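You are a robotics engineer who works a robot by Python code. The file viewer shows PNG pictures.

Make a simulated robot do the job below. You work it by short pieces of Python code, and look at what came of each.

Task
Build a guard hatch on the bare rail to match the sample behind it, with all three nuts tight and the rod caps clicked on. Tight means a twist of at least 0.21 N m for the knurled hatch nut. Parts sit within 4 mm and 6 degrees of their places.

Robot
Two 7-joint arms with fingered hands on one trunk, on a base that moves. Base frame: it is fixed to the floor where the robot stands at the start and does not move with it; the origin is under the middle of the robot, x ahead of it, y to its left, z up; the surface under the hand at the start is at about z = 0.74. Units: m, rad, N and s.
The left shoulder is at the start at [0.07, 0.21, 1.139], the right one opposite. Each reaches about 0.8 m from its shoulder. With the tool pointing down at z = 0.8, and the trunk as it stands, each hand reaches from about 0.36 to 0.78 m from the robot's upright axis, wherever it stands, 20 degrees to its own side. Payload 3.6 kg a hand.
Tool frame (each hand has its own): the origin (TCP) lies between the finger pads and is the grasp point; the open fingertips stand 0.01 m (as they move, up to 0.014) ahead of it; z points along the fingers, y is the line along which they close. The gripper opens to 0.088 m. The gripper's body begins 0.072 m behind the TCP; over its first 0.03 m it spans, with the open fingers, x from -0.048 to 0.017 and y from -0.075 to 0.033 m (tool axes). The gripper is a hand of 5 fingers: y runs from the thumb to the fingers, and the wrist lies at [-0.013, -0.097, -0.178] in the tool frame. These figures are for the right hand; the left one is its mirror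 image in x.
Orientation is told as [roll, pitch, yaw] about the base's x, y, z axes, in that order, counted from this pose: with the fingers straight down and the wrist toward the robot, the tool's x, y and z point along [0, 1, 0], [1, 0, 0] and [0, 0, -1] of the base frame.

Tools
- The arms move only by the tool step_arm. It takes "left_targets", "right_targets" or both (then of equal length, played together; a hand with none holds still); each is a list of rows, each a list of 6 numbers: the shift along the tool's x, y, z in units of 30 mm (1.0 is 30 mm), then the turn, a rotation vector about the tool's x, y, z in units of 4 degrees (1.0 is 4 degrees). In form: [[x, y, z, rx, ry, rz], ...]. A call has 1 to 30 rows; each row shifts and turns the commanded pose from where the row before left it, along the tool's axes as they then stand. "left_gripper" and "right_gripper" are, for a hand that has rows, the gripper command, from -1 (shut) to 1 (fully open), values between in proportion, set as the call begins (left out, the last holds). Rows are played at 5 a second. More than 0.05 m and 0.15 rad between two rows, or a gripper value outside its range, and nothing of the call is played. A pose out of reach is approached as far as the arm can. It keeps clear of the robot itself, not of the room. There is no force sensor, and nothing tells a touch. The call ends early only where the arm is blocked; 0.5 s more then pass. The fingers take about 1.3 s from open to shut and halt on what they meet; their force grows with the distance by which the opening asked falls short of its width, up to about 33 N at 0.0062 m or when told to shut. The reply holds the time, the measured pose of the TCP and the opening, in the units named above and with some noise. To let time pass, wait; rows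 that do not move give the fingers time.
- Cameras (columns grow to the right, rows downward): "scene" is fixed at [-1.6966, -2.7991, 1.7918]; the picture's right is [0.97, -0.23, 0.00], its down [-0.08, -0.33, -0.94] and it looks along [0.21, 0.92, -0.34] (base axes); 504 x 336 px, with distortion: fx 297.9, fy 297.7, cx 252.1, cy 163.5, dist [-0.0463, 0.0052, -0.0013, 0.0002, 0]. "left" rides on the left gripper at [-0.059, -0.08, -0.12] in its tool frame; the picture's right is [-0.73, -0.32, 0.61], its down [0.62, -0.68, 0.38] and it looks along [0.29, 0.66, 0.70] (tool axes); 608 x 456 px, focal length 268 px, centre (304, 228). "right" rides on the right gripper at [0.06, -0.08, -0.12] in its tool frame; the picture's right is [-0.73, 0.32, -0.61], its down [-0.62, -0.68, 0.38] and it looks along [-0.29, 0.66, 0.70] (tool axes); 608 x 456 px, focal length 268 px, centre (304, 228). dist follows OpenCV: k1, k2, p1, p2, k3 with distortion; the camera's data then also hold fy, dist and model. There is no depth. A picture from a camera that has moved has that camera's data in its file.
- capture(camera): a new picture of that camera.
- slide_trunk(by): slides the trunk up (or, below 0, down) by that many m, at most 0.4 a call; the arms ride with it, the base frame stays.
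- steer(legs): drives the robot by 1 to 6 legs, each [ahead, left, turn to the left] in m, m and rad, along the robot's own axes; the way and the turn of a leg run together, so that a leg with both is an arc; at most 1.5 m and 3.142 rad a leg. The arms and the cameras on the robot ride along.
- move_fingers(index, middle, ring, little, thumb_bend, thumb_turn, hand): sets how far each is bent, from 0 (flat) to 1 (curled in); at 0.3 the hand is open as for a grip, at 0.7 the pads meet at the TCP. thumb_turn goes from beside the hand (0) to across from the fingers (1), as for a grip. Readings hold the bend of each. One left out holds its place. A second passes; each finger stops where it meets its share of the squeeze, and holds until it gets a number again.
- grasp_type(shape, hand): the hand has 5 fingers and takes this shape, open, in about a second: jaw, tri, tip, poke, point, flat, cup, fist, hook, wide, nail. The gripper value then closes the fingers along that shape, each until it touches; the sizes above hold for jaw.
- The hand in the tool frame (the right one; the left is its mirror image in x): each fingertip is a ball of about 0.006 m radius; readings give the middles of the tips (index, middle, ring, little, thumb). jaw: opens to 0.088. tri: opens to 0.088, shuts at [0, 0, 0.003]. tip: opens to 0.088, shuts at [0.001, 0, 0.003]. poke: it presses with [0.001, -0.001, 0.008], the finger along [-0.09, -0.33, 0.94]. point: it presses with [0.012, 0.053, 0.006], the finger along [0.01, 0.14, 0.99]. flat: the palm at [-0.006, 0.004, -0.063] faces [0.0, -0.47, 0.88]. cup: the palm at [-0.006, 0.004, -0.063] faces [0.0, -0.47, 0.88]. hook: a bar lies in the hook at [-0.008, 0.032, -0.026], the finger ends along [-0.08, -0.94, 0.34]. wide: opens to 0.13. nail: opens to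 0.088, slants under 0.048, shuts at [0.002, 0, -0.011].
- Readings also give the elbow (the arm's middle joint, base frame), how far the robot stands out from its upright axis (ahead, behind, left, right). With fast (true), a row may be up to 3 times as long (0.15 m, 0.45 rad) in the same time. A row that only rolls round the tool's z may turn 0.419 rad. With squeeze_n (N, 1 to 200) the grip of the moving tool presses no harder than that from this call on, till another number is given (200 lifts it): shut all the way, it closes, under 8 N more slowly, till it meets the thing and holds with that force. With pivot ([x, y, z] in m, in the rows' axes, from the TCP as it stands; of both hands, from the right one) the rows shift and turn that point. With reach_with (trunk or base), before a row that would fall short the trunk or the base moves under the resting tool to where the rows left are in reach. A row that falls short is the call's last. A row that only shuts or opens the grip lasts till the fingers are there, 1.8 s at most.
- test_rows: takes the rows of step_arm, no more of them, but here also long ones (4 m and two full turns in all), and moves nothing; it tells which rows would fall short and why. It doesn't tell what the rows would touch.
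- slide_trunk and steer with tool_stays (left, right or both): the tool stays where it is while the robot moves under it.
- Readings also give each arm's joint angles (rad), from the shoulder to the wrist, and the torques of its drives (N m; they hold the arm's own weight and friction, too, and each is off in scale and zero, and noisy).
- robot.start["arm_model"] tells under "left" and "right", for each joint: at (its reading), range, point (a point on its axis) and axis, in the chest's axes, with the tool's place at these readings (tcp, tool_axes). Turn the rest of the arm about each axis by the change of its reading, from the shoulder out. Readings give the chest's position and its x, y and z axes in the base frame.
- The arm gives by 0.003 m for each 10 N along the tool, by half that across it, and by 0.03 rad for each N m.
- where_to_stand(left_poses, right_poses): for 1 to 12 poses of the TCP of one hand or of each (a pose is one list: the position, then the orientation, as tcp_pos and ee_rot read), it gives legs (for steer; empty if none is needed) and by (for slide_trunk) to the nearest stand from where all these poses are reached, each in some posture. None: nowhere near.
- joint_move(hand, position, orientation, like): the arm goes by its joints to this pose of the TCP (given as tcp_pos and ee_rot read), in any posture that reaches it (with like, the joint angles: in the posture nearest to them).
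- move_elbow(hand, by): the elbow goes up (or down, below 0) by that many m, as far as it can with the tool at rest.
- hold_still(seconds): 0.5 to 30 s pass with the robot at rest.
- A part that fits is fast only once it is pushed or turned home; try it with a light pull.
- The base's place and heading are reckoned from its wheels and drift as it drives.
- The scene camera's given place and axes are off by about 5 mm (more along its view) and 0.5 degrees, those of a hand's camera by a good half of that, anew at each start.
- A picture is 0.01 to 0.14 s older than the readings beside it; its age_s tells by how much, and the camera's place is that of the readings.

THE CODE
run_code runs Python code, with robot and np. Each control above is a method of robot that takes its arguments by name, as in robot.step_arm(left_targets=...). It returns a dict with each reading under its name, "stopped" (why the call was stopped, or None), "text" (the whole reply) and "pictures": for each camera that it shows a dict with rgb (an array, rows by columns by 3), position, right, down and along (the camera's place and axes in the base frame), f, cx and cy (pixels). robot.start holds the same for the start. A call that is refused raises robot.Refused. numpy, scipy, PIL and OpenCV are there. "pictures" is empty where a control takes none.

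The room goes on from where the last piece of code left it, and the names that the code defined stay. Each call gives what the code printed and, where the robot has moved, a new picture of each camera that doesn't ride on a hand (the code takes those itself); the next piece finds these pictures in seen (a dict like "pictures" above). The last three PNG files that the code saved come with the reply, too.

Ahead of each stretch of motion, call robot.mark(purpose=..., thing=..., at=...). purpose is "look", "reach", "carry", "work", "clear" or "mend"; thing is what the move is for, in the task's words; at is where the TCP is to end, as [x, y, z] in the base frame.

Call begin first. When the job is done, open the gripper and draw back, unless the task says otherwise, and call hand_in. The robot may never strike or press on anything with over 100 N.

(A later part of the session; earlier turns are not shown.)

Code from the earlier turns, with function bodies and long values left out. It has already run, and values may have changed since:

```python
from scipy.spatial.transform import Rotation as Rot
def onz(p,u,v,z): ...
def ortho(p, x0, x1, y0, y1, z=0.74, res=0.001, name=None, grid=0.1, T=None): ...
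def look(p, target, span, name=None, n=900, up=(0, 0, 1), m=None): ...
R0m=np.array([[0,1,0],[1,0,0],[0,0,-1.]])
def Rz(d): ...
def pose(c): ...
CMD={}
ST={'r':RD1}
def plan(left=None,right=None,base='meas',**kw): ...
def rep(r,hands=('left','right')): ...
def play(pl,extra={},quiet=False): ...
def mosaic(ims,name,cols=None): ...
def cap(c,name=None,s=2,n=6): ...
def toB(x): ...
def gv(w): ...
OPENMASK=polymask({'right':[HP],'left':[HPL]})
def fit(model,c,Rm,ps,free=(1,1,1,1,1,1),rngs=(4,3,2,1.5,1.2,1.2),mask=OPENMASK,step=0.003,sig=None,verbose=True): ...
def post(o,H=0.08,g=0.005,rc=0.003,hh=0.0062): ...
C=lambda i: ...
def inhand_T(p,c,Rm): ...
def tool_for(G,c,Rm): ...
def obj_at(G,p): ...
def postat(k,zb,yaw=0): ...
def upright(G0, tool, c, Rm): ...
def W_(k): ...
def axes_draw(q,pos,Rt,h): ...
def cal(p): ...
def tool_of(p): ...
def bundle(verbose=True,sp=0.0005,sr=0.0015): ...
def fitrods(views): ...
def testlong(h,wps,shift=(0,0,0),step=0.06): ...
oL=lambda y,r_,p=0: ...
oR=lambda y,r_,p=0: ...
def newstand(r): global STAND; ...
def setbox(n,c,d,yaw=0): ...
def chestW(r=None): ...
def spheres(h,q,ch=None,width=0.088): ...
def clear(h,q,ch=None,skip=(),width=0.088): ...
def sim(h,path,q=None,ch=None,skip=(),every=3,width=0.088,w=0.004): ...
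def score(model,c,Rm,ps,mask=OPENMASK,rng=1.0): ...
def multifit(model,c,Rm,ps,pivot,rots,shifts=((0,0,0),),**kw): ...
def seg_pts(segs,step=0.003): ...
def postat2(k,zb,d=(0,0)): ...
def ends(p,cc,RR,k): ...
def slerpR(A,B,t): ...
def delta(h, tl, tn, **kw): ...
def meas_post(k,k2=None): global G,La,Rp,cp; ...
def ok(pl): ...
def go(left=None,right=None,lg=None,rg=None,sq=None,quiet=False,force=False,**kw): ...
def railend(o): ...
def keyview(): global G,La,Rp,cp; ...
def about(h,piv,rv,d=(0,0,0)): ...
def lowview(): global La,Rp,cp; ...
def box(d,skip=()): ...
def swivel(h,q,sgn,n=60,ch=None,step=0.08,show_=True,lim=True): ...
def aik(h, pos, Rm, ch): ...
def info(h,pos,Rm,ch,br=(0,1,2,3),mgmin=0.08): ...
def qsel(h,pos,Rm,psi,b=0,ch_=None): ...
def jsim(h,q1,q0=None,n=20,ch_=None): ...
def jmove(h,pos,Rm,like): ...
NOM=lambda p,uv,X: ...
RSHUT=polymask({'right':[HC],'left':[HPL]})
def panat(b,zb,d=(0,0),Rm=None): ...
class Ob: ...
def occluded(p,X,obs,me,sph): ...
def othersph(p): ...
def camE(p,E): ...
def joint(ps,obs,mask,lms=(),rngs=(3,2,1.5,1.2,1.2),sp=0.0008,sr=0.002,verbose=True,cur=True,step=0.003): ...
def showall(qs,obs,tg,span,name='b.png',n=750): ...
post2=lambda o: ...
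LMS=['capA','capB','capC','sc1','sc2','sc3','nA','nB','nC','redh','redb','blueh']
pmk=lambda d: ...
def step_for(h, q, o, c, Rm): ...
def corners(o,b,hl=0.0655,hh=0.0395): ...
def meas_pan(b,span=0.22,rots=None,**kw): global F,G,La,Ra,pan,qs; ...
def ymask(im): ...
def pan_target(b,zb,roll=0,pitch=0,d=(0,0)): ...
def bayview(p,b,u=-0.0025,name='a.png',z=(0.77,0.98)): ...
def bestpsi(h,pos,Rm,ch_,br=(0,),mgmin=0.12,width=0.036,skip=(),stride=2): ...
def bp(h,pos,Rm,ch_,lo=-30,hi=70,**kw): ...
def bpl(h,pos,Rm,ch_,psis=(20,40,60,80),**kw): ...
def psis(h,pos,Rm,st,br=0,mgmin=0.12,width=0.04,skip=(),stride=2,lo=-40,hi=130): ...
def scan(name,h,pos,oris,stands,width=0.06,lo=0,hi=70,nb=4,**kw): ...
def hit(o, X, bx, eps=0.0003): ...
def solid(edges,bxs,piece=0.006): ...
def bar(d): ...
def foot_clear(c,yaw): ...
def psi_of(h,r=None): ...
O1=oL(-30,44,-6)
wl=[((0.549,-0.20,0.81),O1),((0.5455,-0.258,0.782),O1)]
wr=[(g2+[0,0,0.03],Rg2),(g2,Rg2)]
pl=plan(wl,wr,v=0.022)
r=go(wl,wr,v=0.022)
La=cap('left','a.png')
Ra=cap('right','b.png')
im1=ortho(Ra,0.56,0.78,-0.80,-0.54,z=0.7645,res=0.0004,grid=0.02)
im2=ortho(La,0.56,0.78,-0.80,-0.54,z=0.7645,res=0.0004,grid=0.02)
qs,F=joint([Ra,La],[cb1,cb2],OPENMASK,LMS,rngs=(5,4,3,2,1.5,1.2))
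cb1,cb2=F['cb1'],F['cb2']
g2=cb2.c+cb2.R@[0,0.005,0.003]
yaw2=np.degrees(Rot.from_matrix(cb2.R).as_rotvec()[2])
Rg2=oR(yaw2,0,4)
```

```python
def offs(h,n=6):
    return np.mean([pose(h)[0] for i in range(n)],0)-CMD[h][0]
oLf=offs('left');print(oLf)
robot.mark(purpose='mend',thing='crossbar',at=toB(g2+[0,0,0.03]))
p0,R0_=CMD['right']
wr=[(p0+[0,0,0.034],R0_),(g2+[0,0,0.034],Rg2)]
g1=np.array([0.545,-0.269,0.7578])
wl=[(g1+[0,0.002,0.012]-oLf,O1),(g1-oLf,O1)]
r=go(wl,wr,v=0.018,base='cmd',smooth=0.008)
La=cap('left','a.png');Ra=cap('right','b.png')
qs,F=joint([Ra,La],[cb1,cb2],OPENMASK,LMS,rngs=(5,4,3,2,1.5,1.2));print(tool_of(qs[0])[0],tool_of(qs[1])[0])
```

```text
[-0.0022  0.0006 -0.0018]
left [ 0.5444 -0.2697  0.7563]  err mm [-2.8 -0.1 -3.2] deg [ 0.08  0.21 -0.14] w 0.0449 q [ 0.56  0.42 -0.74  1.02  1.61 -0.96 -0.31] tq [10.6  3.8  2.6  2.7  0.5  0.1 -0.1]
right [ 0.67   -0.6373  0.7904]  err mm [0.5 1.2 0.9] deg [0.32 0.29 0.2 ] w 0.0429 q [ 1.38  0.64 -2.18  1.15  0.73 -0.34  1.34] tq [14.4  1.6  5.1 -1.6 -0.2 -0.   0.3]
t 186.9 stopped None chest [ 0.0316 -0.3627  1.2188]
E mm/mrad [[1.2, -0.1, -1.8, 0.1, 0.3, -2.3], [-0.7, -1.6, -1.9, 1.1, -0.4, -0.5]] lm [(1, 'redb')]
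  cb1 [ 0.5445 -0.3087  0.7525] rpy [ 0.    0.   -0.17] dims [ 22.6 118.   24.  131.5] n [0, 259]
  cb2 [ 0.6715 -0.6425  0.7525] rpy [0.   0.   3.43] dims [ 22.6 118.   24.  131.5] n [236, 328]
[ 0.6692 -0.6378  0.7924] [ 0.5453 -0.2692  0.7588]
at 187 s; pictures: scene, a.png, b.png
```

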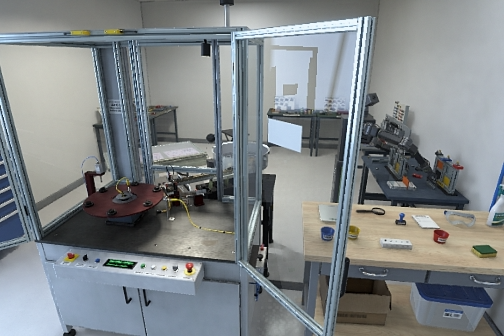

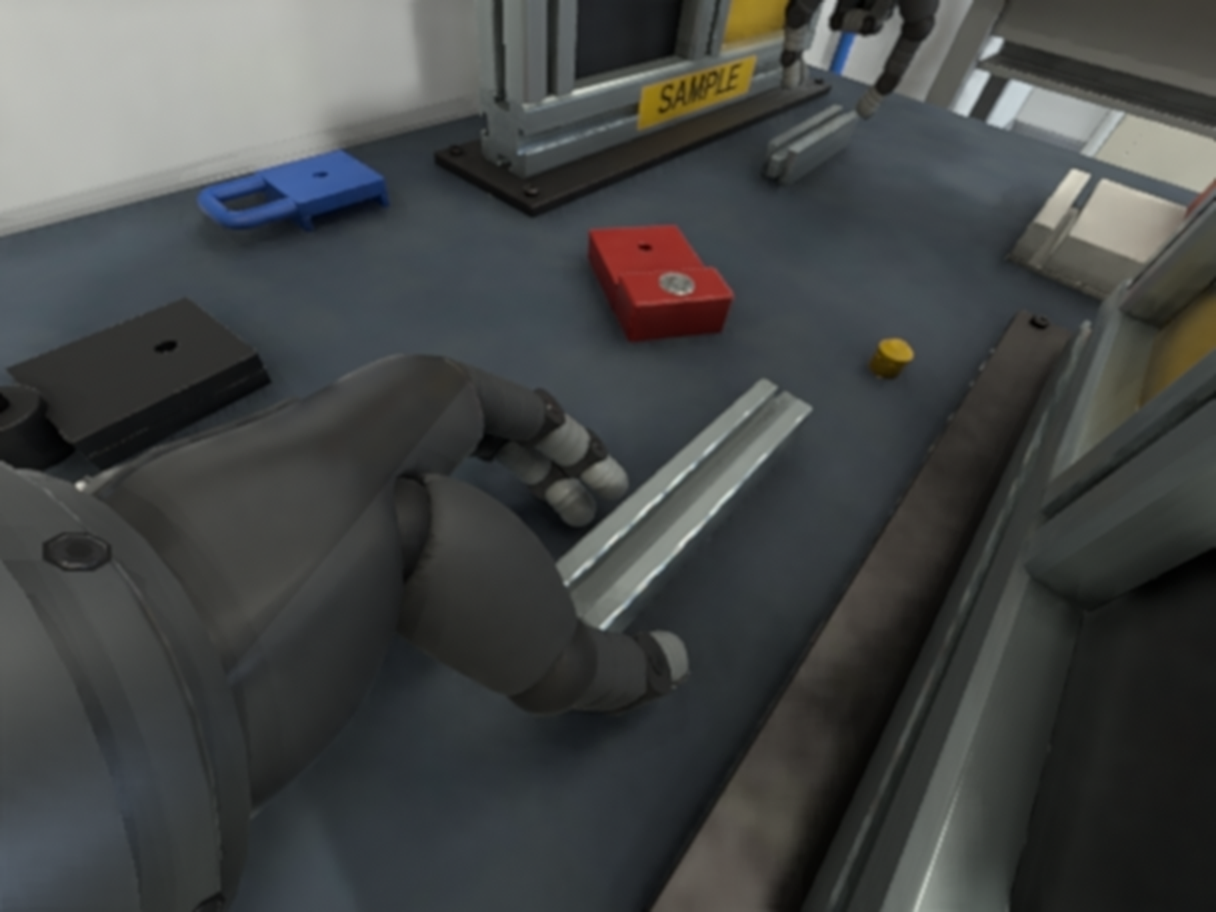

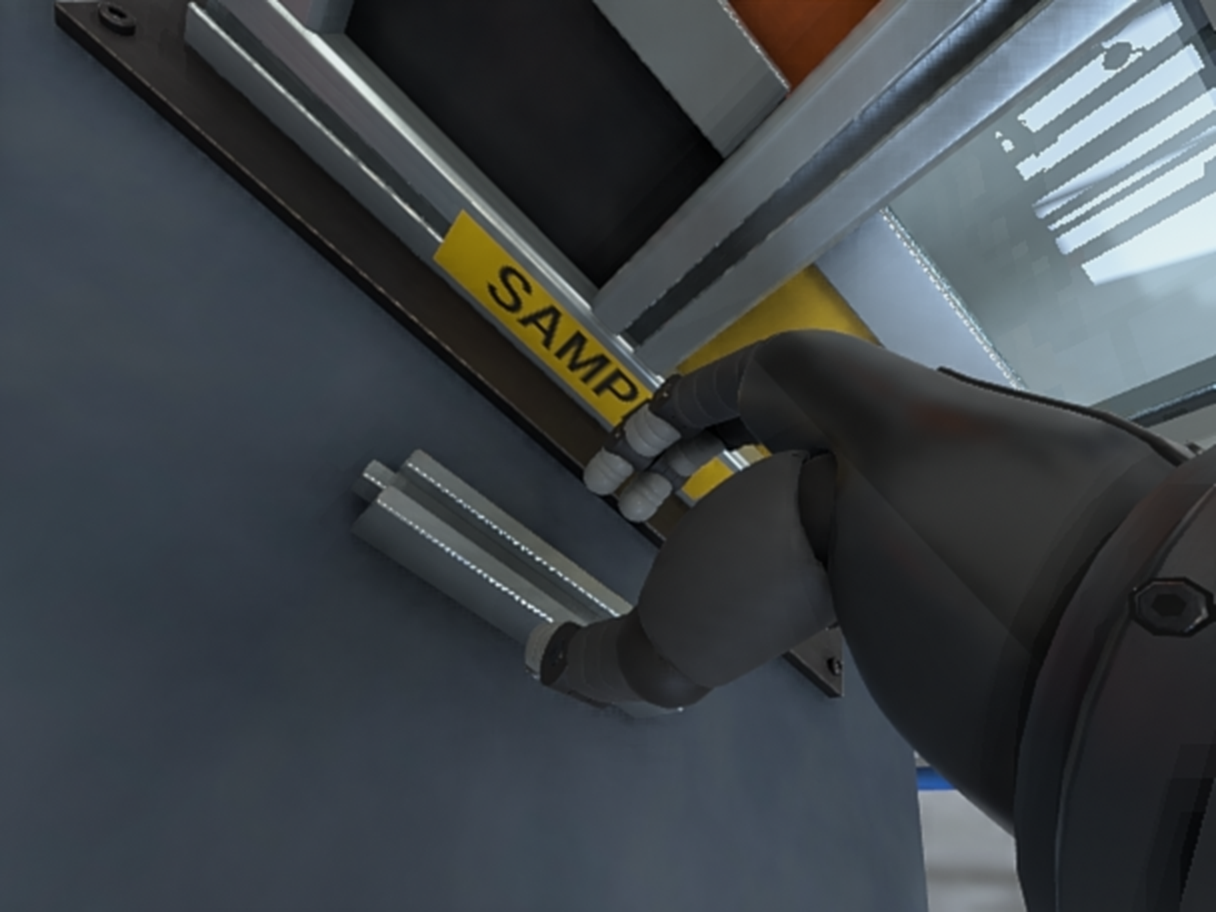

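```python
cb1,cb2=F['cb1'],F['cb2']
robot.mark(purpose='reach',thing='crossbars',at=toB(cb2.c))
g2=cb2.c+cb2.R@[0,0.005,0.0035];Rg2=oR(3.2,0,4)
tR=tool_of(qs[0])[0];p0,R0_=CMD['right'];dR=g2-tR;print(dR)
wr=[(p0+dR+[0,0,0.02],Rg2),(p0+dR,Rg2)]
pL0,RL0=CMD['left'];wl=[(pL0+[0.003,0,0],RL0)]
r=go(wl,wr,v=0.012,base='cmd',smooth=0.005,lg=gv(0.0235))
La=cap('left','a.png');Ra=cap('right','b.png');print(r['left_fingertips'],r['left_bend'])
```

```text
[ 0.002   0.0003 -0.0364]
left [ 0.5485 -0.2693  0.7576]  err mm [-1.7  0.3 -1.9] deg [ 0.06  0.09 -0.02] w 0.02 q [ 0.57  0.42 -0.74  1.01  1.61 -0.97 -0.32] tq [11.2  3.5  2.6  3.   0.4  0.  -0.1]
right [ 0.6727 -0.6364  0.752 ]  err mm [ 1.2  1.9 -1.2] deg [ 0.32  0.38 -0.23] w 0.0429 q [ 1.27  0.56 -2.16  0.98  0.72 -0.26  1.33] tq [14.1  1.6  4.9 -1.6 -0.3 -0.1  0.3]
t 188.4 stopped None chest [ 0.0317 -0.3626  1.2188]
[[-0.0064, 0.0155, 0.0031], [0.0071, 0.0163, 0.0025], [0.0205, -0.007, -0.0506], [0.0305, -0.0063, -0.0565], [-0.0006, -0.0146, 0.0008]] [0.61, 0.62, 0.99, 1.0, 0.6, 1.0]
at 188 s; pictures: scene, a.png, b.png
```

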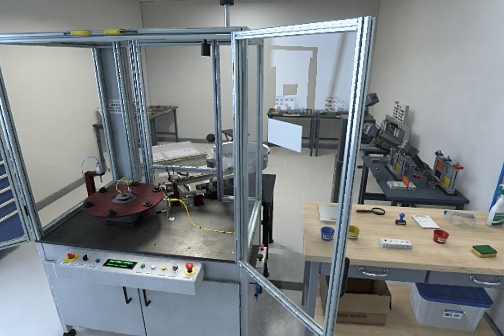

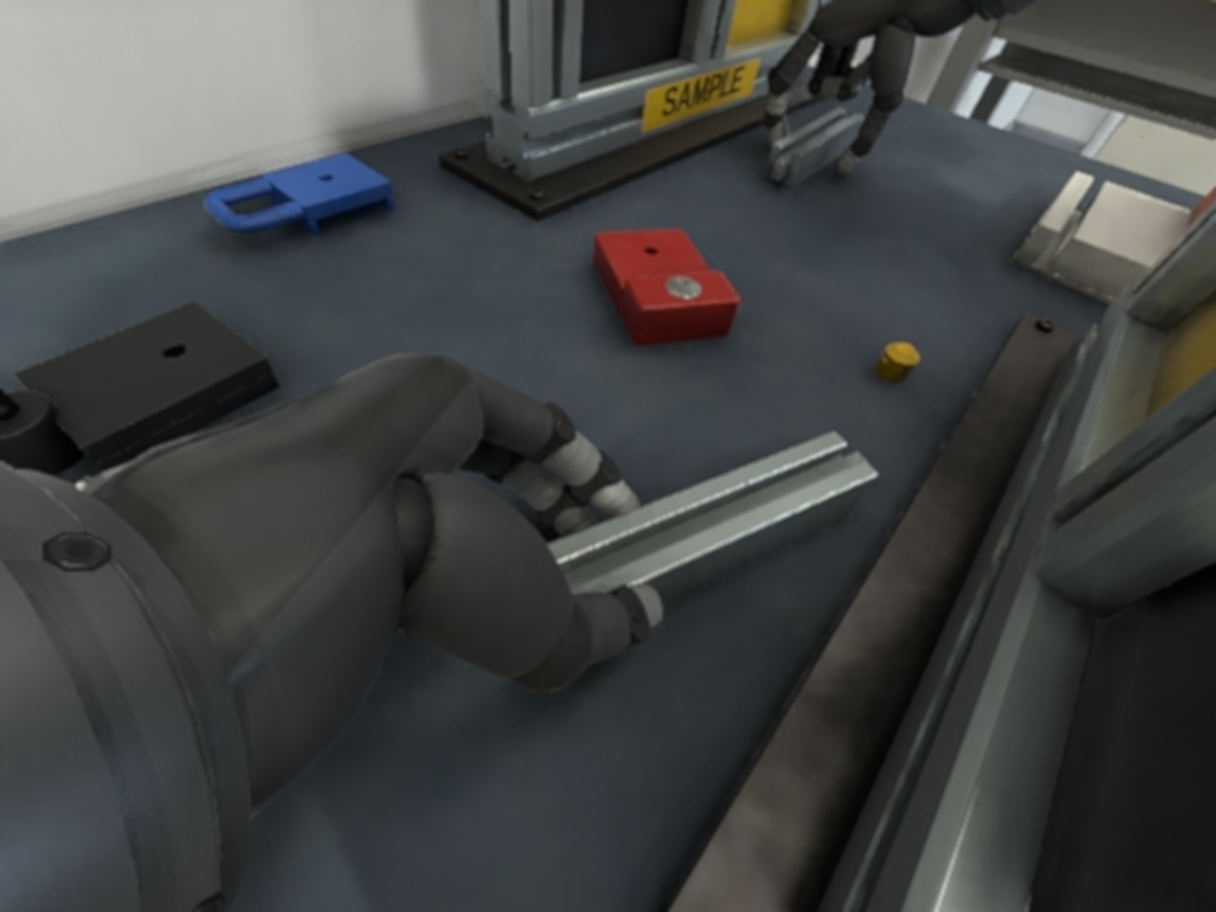

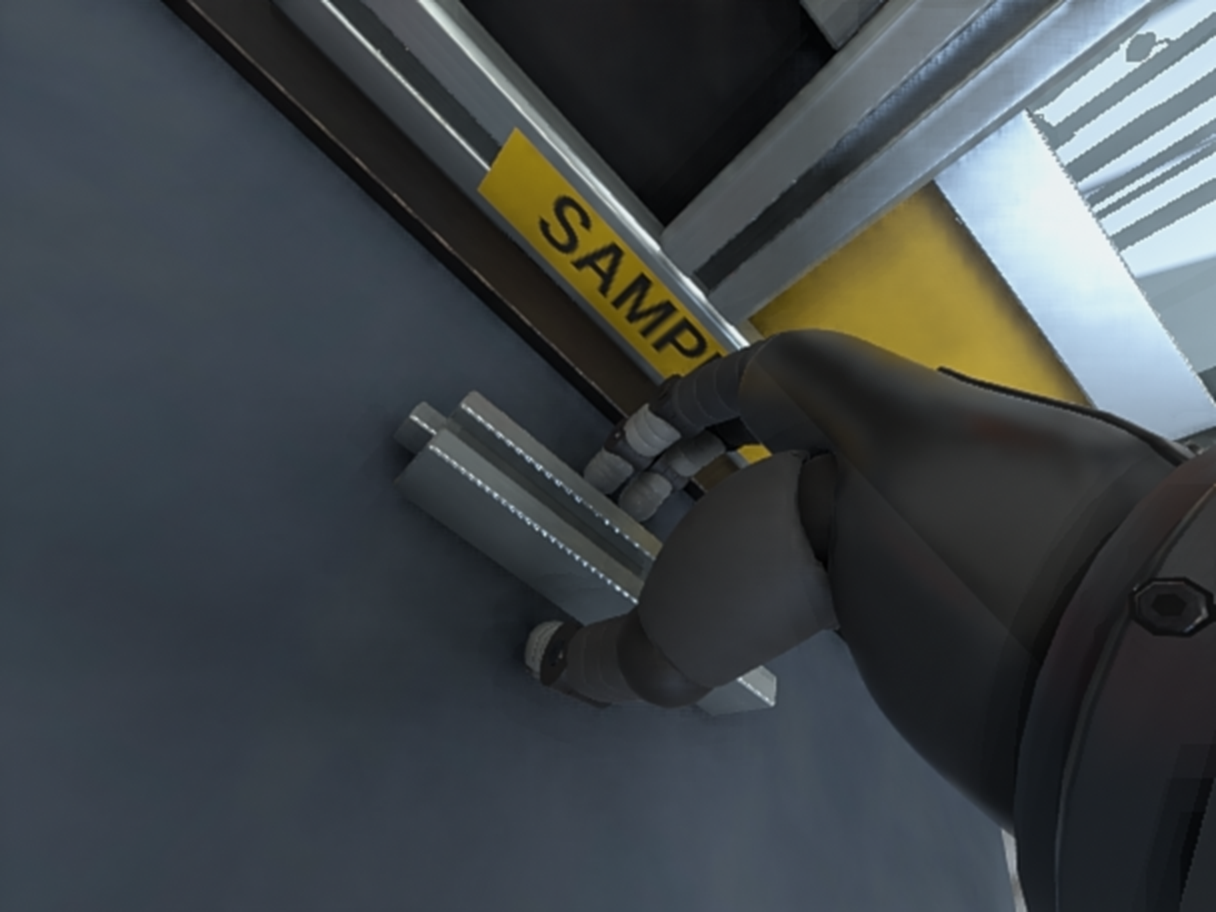

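```python
def barfit(o,ps,mask,lms=LMS,others=(),yaws=(0,),piv=None,shifts=((0,0,0),),rngs=(5,4,3,2,1.5,1.2)):
    best=None
    for y in yaws:
      for s in shifts:
        pv=o.c if piv is None else np.array([piv[0],piv[1],o.c[2]]);c=pv+Rz(y)@(o.c-pv)+s;Rm=Rz(y)@o.R
        sc=score(o.model(),c,Rm,ps,mask=mask,rng=3.0)
        if best is None or np.sum(sc)>best[0]: best=(np.sum(sc),c,Rm,y,s)
    print('start',best[0],best[3],best[4])
    return joint(ps,list(others)+[o.copy(c=best[1],R=best[2])],mask,lms,rngs=rngs)
e=onz(La,857/2,452/2,0.7645);print(e);yw=np.degrees(np.arctan2(-(0.5485-e[0]),-0.269-e[1]));print(yw)
c=e+Rz(yw)@[0,0.059,0];c[2]=0.7525
cb1=cb1.copy(c=c,R=Rz(yw),free=np.array((1,1,0,1,1,1),bool))
qs,F=joint([Ra,La],[cb1,cb2],RSHUT,LMS,rngs=(5,4,3,2,1.5,1.2));print(tool_of(qs[0])[0],tool_of(qs[1])[0])
showall(qs[1:],[F['cb1']],F['cb1'].c,0.17,'a.png');showall(qs,[F['cb2']],F['cb2'].c,0.17,'b.png')
```

```text
[ 0.5147 -0.3576  0.7645]
-20.885400171709485
E mm/mrad [[0.6, -0.3, -0.3, 1.3, 0.7, -0.3], [-0.2, -0.8, -0.9, 0.3, -0.1, 0.3]] lm [(1, 'capB'), (1, 'redh'), (1, 'redb'), (1, 'blueh')]
  cb1 [ 0.5363 -0.3022  0.7525] rpy [ -1.76   3.16 -21.64] dims [ 22.6 118.   24.  131.5] n [0, 217]
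  cb2 [ 0.6714 -0.6419  0.7525] rpy [0.   0.   3.48] dims [ 22.6 118.   24.  131.5] n [158, 281]
[ 0.673  -0.6365  0.7528] [ 0.5489 -0.2692  0.7589]
at 188 s; pictures: a.png, b.png
```

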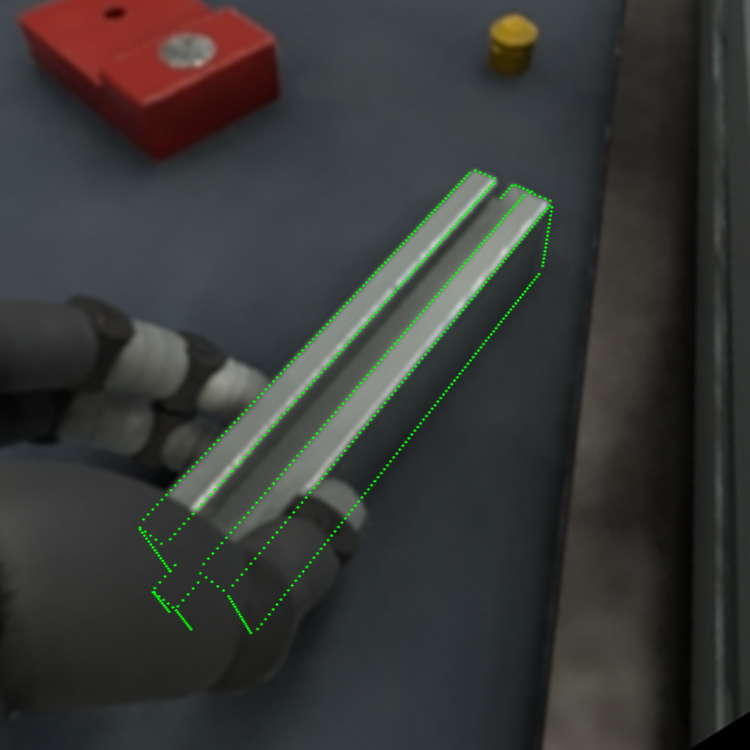

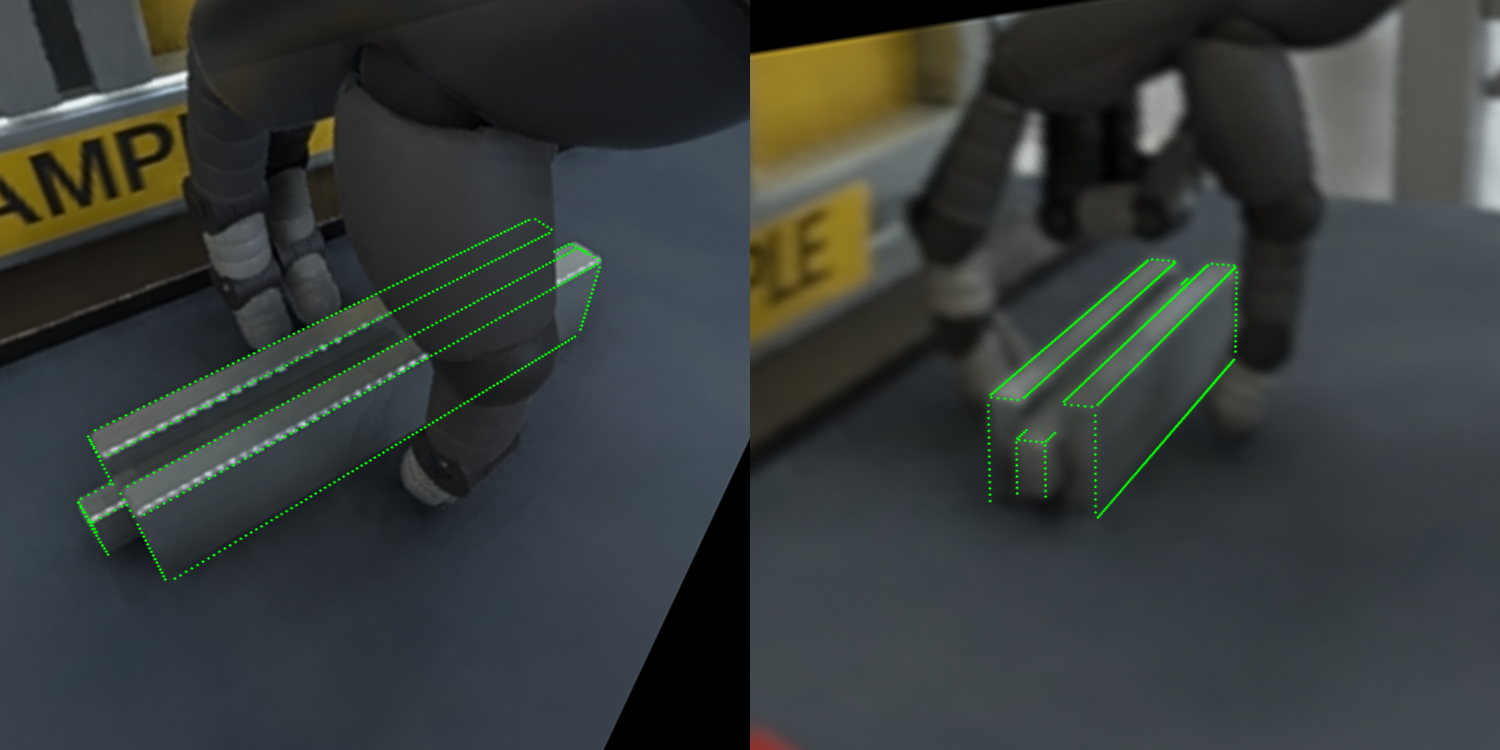

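```python
robot.mark(purpose='carry',thing='crossbar',at=toB([0.612,-0.135,0.757]))
off=pose('left')[0]-CMD['left'][0]
wl=[(np.array([0.58,-0.203,0.7575])-off,oL(-43,33,-5)),(np.array([0.612,-0.137,0.7568])-off,oL(-62,12,-2))]
pl=plan(wl,[CMD['right']],base='cmd',v=0.016,w=0.09);sim('left',pl['left'],width=0.03,every=0);print(len(pl['left']))
r=go(wl,[CMD['right']],base='cmd',v=0.016,w=0.09,rg=gv(0.014))
La=cap('left','a.png');Ra=cap('right','b.png');print(r['left_fingertips'],r['right_fingertips'],psi_of('left'))
```

```text
worst [((0.023, 'fore', 0), 'post1'), ((0.03, 'kn', 0), 'table'), ((0.036, 'thumb', 0), 'plate'), ((0.042, 'cam', 0), 'rod1')]
13
left [ 0.6141 -0.1366  0.755 ]  err mm [ 0.5  0.6 -3.7] deg [-0.07  0.18 -0.02] w 0.0187 q [ 0.93  0.34 -0.81  0.38  1.57 -1.18 -1.33] tq [13.8  3.1  1.7  1.9  0.4 -0.  -0.1]
right [ 0.6725 -0.6365  0.752 ]  err mm [ 1.1  1.7 -1.1] deg [ 0.33  0.36 -0.22] w 0.0159 q [ 1.27  0.57 -2.16  0.99  0.72 -0.26  1.33] tq [14.6  2.5  4.2 -1.1 -0.1 -0.2  0.2]
t 191.6 stopped None chest [ 0.0314 -0.362   1.2176]
[[-0.0082, 0.0159, 0.0039], [0.007, 0.0159, 0.0031], [0.0214, -0.0058, -0.0484], [0.0312, -0.0061, -0.0528], [0.0011, -0.018, 0.0033]] [[0.0073, 0.013, 0.0037], [-0.0068, 0.0139, 0.004], [-0.0207, -0.0049, -0.0551], [-0.032, -0.0048, -0.0588], [0.0003, -0.0168, 0.0033]] (0, 56, 0.24)
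at 192 s; pictures: scene, a.png, b.png
```

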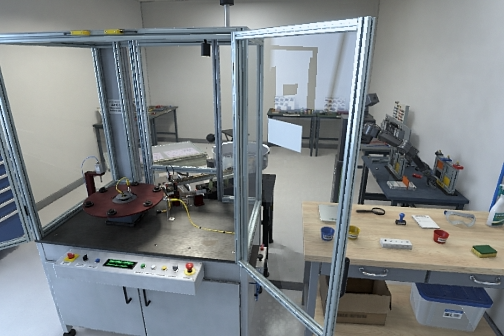

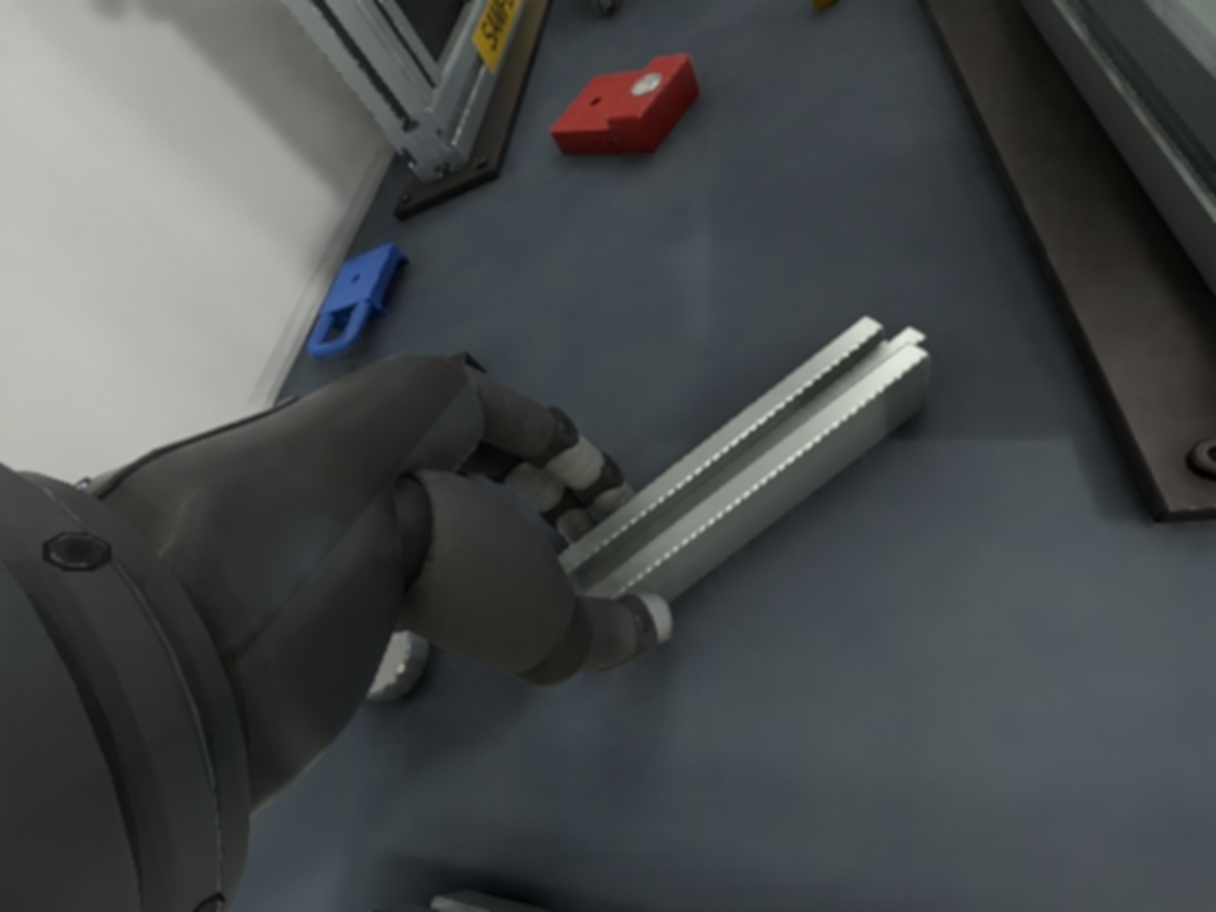

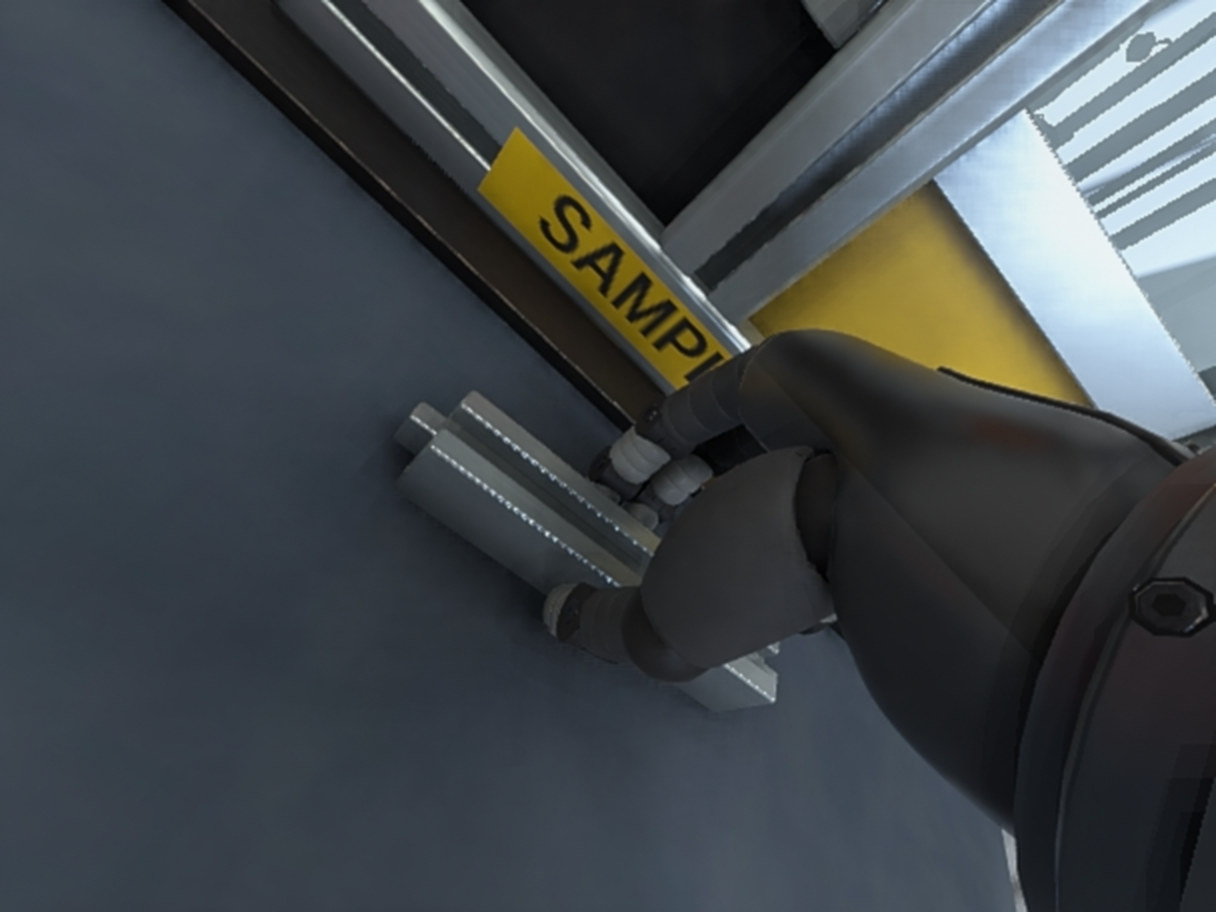

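```python
e=onz(La,897/2,336/2,0.7645);tp=tool_of(La)[0];yw=np.degrees(np.arctan2(-(tp[0]-e[0]),tp[1]-e[1]));print(e,yw)
c=e+Rz(yw)@[0,0.059,0];c[2]=0.7525
cb1=cb1.copy(c=c,R=Rz(yw),free=np.array((1,1,0,1,1,1),bool))
qs,F=joint([La],[cb1],RSHUT,LMS,rngs=(5,4,3,2,1.5,1.2));print(tool_of(qs[0])[0]);cb1=F['cb1'];Lfit3=qs[0]
showall(qs,[cb1],cb1.c,0.17,'a.png')
y1=Rot.from_matrix(cb1.R).as_euler('xyz',degrees=True)[2]
g1=cb1.c+Rz(y1)@[0,-0.004,0.002];print(g1,y1,psis('left',g1,oL(y1,0,3),chestW()[0],lo=35,hi=80))
```

```text
[ 0.5324 -0.1907  0.7645] -56.521908316549506
E mm/mrad [[-1.8, -1.8, -3.4, 1.2, -0.5, -0.0]] lm [(0, 'redh'), (0, 'redb'), (0, 'blueh')]
  cb1 [ 0.5798 -0.1615  0.7525] rpy [  1.05  -1.46 -53.87] dims [ 22.6 118.   24.  131.5] n [281]
[ 0.6141 -0.1365  0.7592]
[ 0.5766 -0.1638  0.7545] -53.86788630285908 [(0.022, 36, 0.37, ('post1', 'cam')), (0.022, 44, 0.44, ('post1', 'cam')), (0.022, 52, 0.52, ('post1', 'cam')), (0.022, 60, 0.6, ('post1', 'cam')), (0.022, 68, 0.68, ('post1', 'cam')), (0.022, 76, 0.76, ('post1', 'cam'))]
at 192 s; pictures: a.png
```

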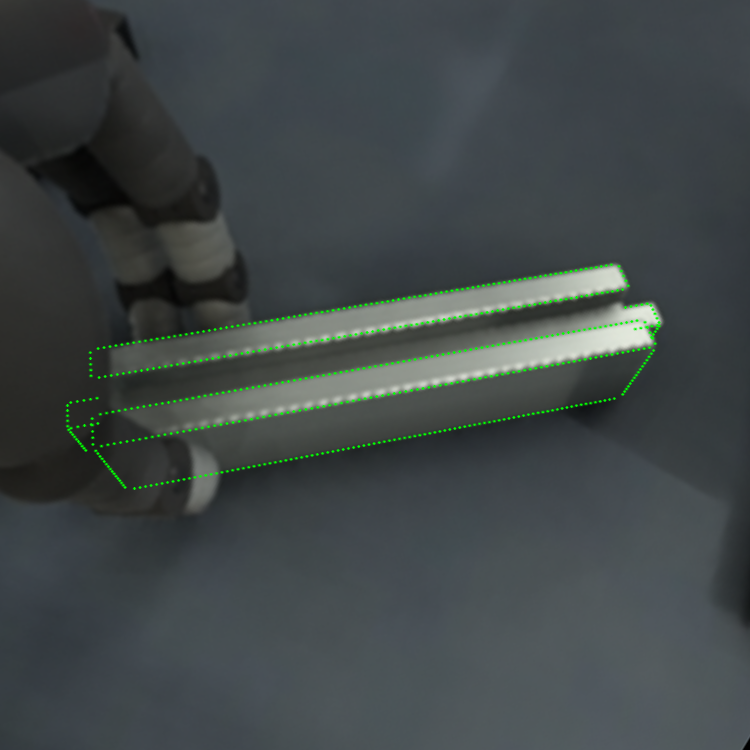

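```python
robot.mark(purpose='reach',thing='crossbar',at=toB(g1))
off=pose('left')[0]-CMD['left'][0]
g1=cb1.c+Rz(y1)@[0,-0.003,0.0018];O2=oL(-56,0,3)
p0,R0_=CMD['left']
pl=plan([(g1-off,O2)],None,base='cmd',v=0.014,w=0.07);pl['left']=[pl['left'][0]]*2+pl['left']
assert ok(pl)
r=play(pl,{'left_gripper':gv(0.040)})
La=cap('left','a.png')
cb1=cb1.copy(free=np.array((1,1,0,0,0,1),bool),R=Rz(y1))
qs,F=joint([La],[cb1],RSHUT,LMS,rngs=(6,5,4,3,2,1.5,1.2));cb1=F['cb1'];print(tool_of(qs[0])[0],inhand_T(qs[0],cb1.c,cb1.R)[0]);showall(qs,[cb1],cb1.c,0.17,'b.png')
```

```text
left [ 0.5749 -0.1627  0.7558]  err mm [-2.   1.2 -2.3] deg [-0.2   0.32  0.05] w 0.0384 q [ 0.57  0.64 -0.82  1.25  1.38 -0.82 -0.84] tq [10.1  5.8  3.8  1.9  0.4  0.3 -0.1]
t 194.7 stopped None chest [ 0.0312 -0.3618  1.2176]
E mm/mrad [[-1.2, -0.7, -1.3, 0.6, -0.8, -0.3]] lm [(0, 'redb')]
  cb1 [ 0.5795 -0.1598  0.7525] rpy [  0.     0.   -54.53] dims [ 22.6 118.   24.  131.5] n [207]
[ 0.575  -0.1627  0.7578] [ 0.0053 -0.0001  0.0053]
at 195 s; pictures: scene, a.png, b.png
```

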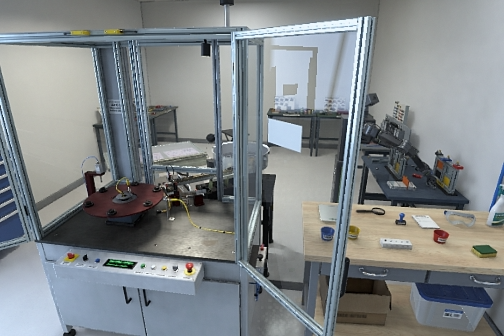

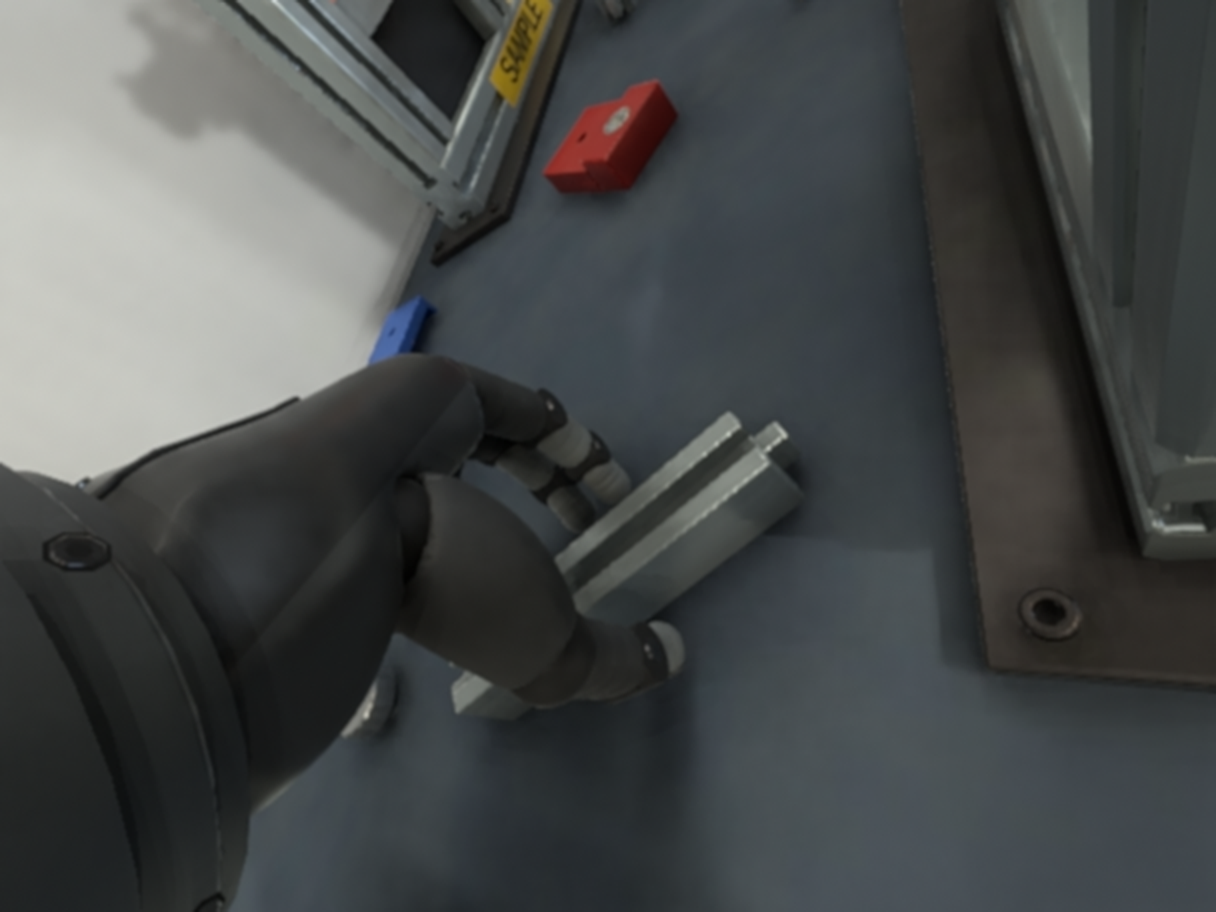

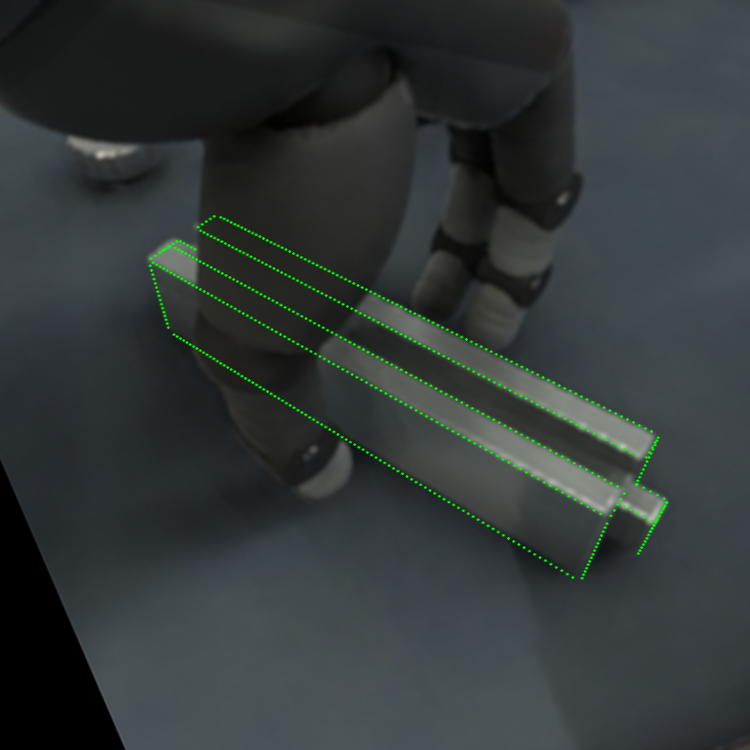

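```python
p0,R0_=CMD['left']
wl=[(p0+[0.002,0.002,0.015],R0_),(p0+[0.006,0.014,0.05],oL(-54,0,5))]
pr0,Rr0=CMD['right'];wr=[(pr0+[0,0,0.02],Rr0),(np.array([0.64,-0.645,0.80]),oR(5,0,8)),(np.array([0.575,-0.66,0.83]),oR(10,5,12))]
pl=plan(wl,wr,base='cmd',v=0.022);qL=sim('left',pl['left'],width=0.03,every=0);qR=sim('right',pl['right'],width=0.03,every=0);print(qL.round(2),qR.round(2))
cp_,cR=chestW();worst=1
for dz in np.linspace(0,0.185,8):
    c=[clear(h,q,(cp_+[0,0,dz],cR),width=0.03)[0] for h,q in(('left',qL),('right',qR))];print(round(dz,3),c);worst=min(worst,c[0][0],c[1][0])
assert worst>0.02 and ok(pl)
robot.mark(purpose='reach',thing='crossbar',at=toB(g1))
r=go([(p0+[0.001,0.001,-0.0015],R0_)],None,base='cmd',lg=gv(0.014),n=4)
print(r['left_fingertips'])
robot.mark(purpose='carry',thing='crossbars',at=toB([0.585,-0.15,0.99]))
r=go(wl,wr,base='cmd',v=0.022,smooth=0.012)
La=cap('left','a.png');Ra=cap('right','b.png')
```

```text
worst [((0.026, 'cam', 0), 'post1'), ((0.047, 'cam', 0), 'rod1'), ((0.061, 'th', 0), 'table'), ((0.066, 'cam', 0), 'pan_k')]
worst [((0.056, 'fing', 0), 'sample'), ((0.056, 'th', 0), 'table'), ((0.069, 'cam', 5), 'post3'), ((0.082, 'th', 8), 'rack')]
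[ 0.6   0.73 -0.79  1.38  1.38 -0.85 -0.74] [ 1.07  1.13 -1.69  1.67  0.32 -0.34  1.28]
0.0 [(0.04, 'post1', 'cam'), (0.082, 'rack', 'th')]
0.026 [(0.04, 'post1', 'cam'), (0.087, 'post3', 'cam')]
0.053 [(0.048, 'post1', 'cam'), (0.095, 'post3', 'cam')]
0.079 [(0.061, 'rod1', 'cam'), (0.103, 'rod3', 'cam')]
0.106 [(0.061, 'rod1', 'cam'), (0.105, 'rod3', 'cam')]
0.132 [(0.068, 'rod1', 'cam'), (0.112, 'rod3', 'cam')]
0.159 [(0.081, 'rod1', 'cam'), (0.124, 'rod3', 'cam')]
0.185 [(0.099, 'rod1', 'cam'), (0.127, 'sampletop', 'fing')]
left [ 0.5764 -0.1622  0.7557]  err mm [-1.5  0.7 -0.8] deg [-0.14  0.34 -0.02] w 0.017 q [ 0.58  0.64 -0.82  1.24  1.38 -0.82 -0.85] tq [ 9.1  5.6  3.2  1.7  0.2  0.2 -0.1]
t 196.7 stopped None chest [ 0.0309 -0.362   1.2177]
[[-0.0075, 0.0136, 0.0021], [0.0089, 0.0152, 0.0027], [0.0211, -0.0054, -0.0537], [0.0314, -0.0055, -0.0589], [0.0016, -0.0154, 0.0021]]
left [ 0.5811 -0.1494  0.806 ]  err mm [-1.8  0.5 -2. ] deg [0.14 0.51 0.07] w 0.0166 q [ 0.59  0.73 -0.78  1.38  1.38 -0.86 -0.74] tq [10.5  6.2  4.2  2.4  0.5  0.7 -0.1]
right [ 0.5749 -0.6584  0.828 ]  err mm [-0.1  1.6 -2. ] deg [-0.03  0.38 -0.07] w 0.0161 q [ 1.21  1.11 -1.87  1.67  0.21 -0.34  1.46] tq [11.   4.2  6.6  0.4 -0.2 -0.   0.2]
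t 199.0 stopped None chest [ 0.0314 -0.3625  1.2189]
at 199 s; pictures: scene, a.png, b.png
```

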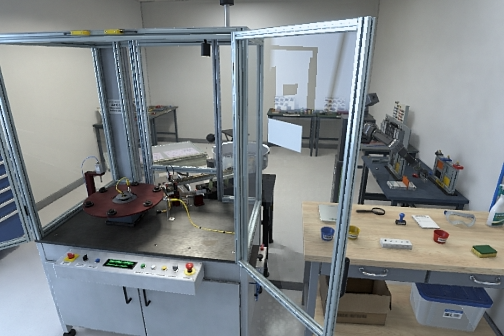

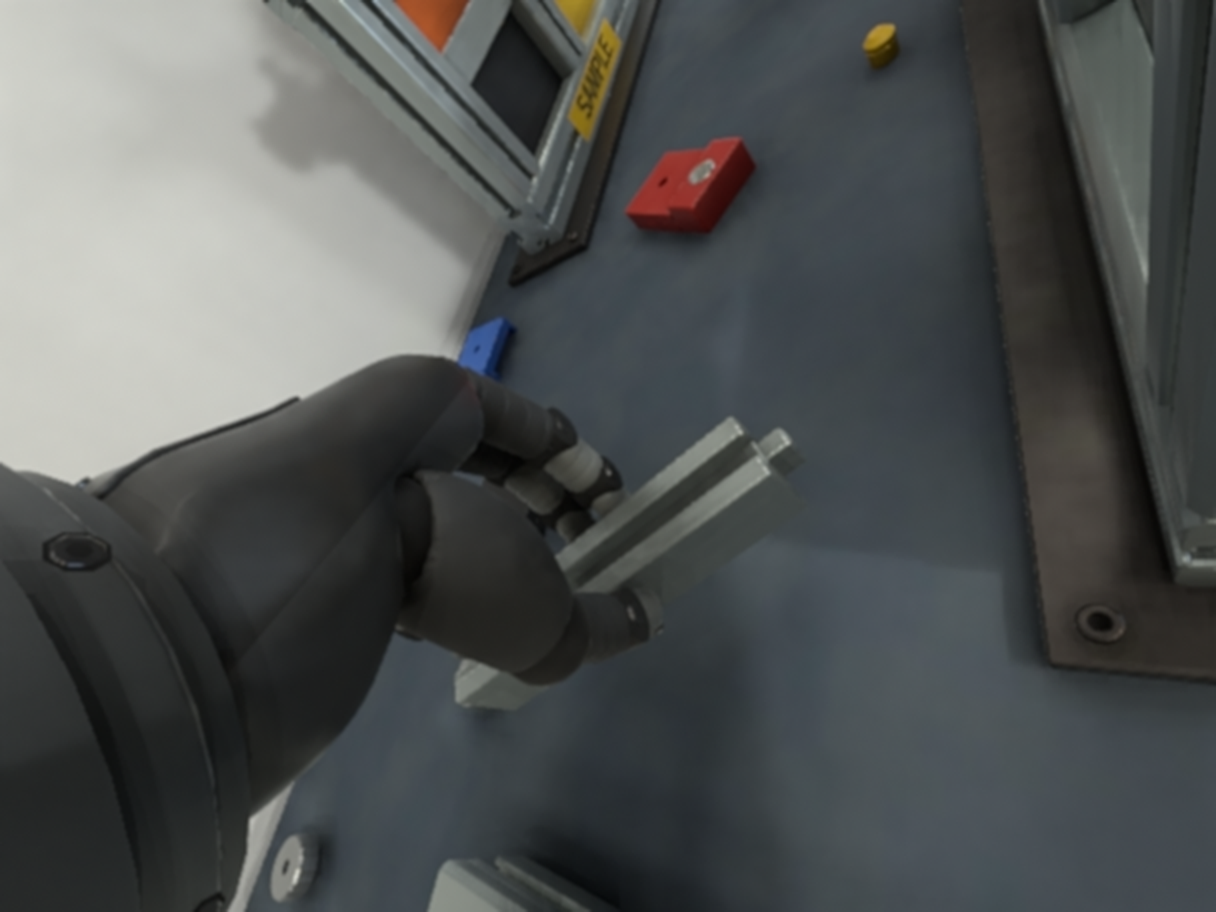

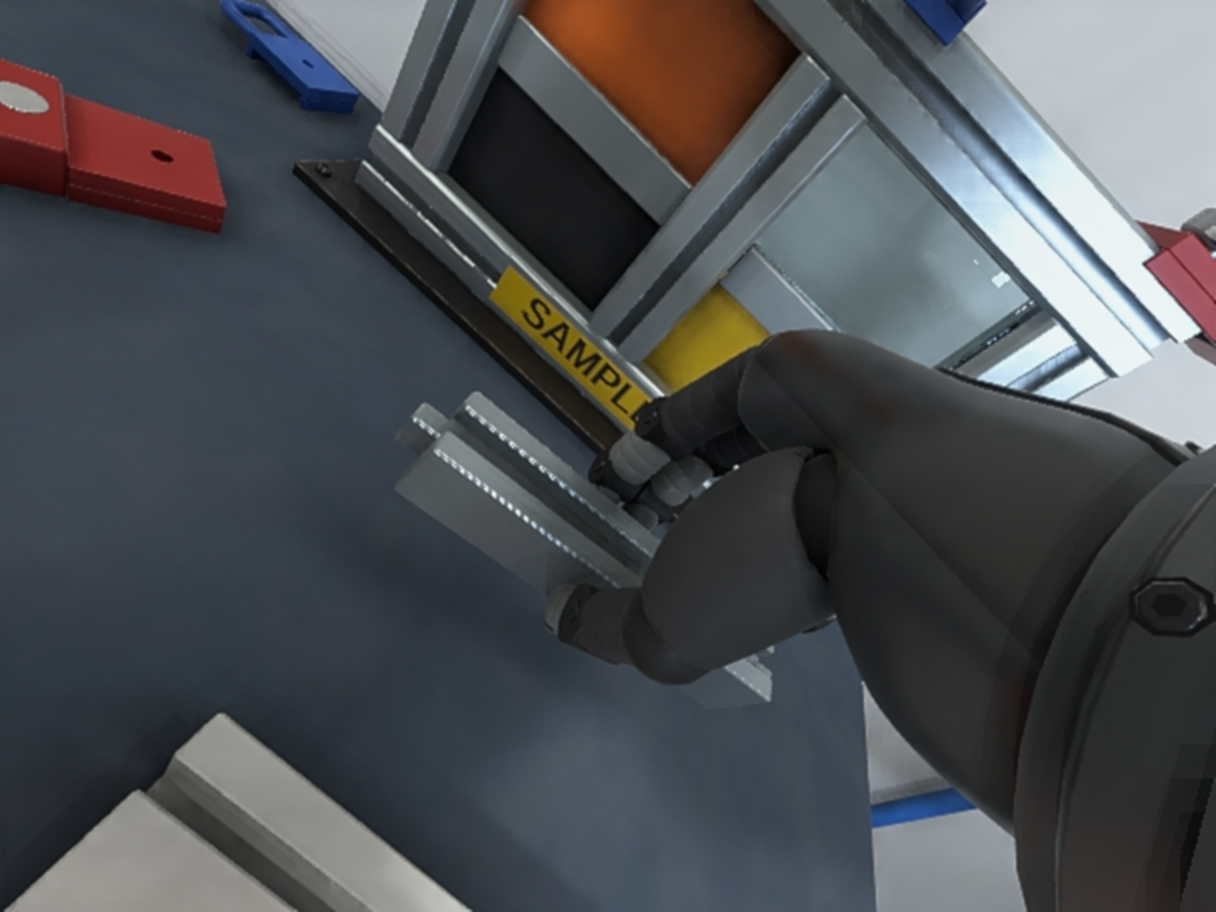

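```python
Rfit1=Ra
ALL=np.ones(6,bool)
def held(o,h,p,G0):
    c,Rm=obj_at(G0,p);c,Rm=fit(o.model(),c,Rm,[p],mask=RSHUT,rngs=(4,3,2,1.5,1.2,1.2),verbose=False)[:2];G_=inhand_T(p,c,Rm)
    print(h,G_[0].round(4),Rot.from_matrix(R0m@G_[1]).as_euler('xyz',degrees=True).round(2));return G_,o.copy(c=c,R=Rm,free=ALL)
GL,cb1=held(cb1,'left',La,(np.array([0.0045,-0.0005,0.004]),oL(-1,0,3).T))
GR,cb2=held(cb2,'right',Ra,(np.array([-0.0055,-0.001,0.0005]),oR(0,0,4).T))
showall([La],[cb1],cb1.c,0.17,'a.png');showall([Ra],[cb2],cb2.c,0.17,'b.png')
up=ST['r']['trunk travel left (down, up)'][1];print(up)
r=robot.slide_trunk(by=float(up-0.008));CMD.clear();rep(r)
```

```text
left [0.0074 0.0022 0.0081] [ 1.05  2.23 -0.49]
right [-0.0061  0.      0.002 ] [-0.41  2.27  0.69]
0.187
left [ 0.5819 -0.1497  0.9852]  w 0.0171 q [ 0.6   0.74 -0.8   1.39  1.39 -0.86 -0.73] tq [10.8  6.5  4.   2.   0.5  0.7 -0.1]
right [ 0.5748 -0.6581  1.0065]  w 0.0161 q [ 1.25  1.11 -1.92  1.68  0.19 -0.34  1.49] tq [11.   3.8  6.5  0.9 -0.3 -0.2  0.2]
t 201.9 stopped None chest [ 0.0318 -0.3625  1.3947]
at 202 s; pictures: scene, a.png, b.png
```

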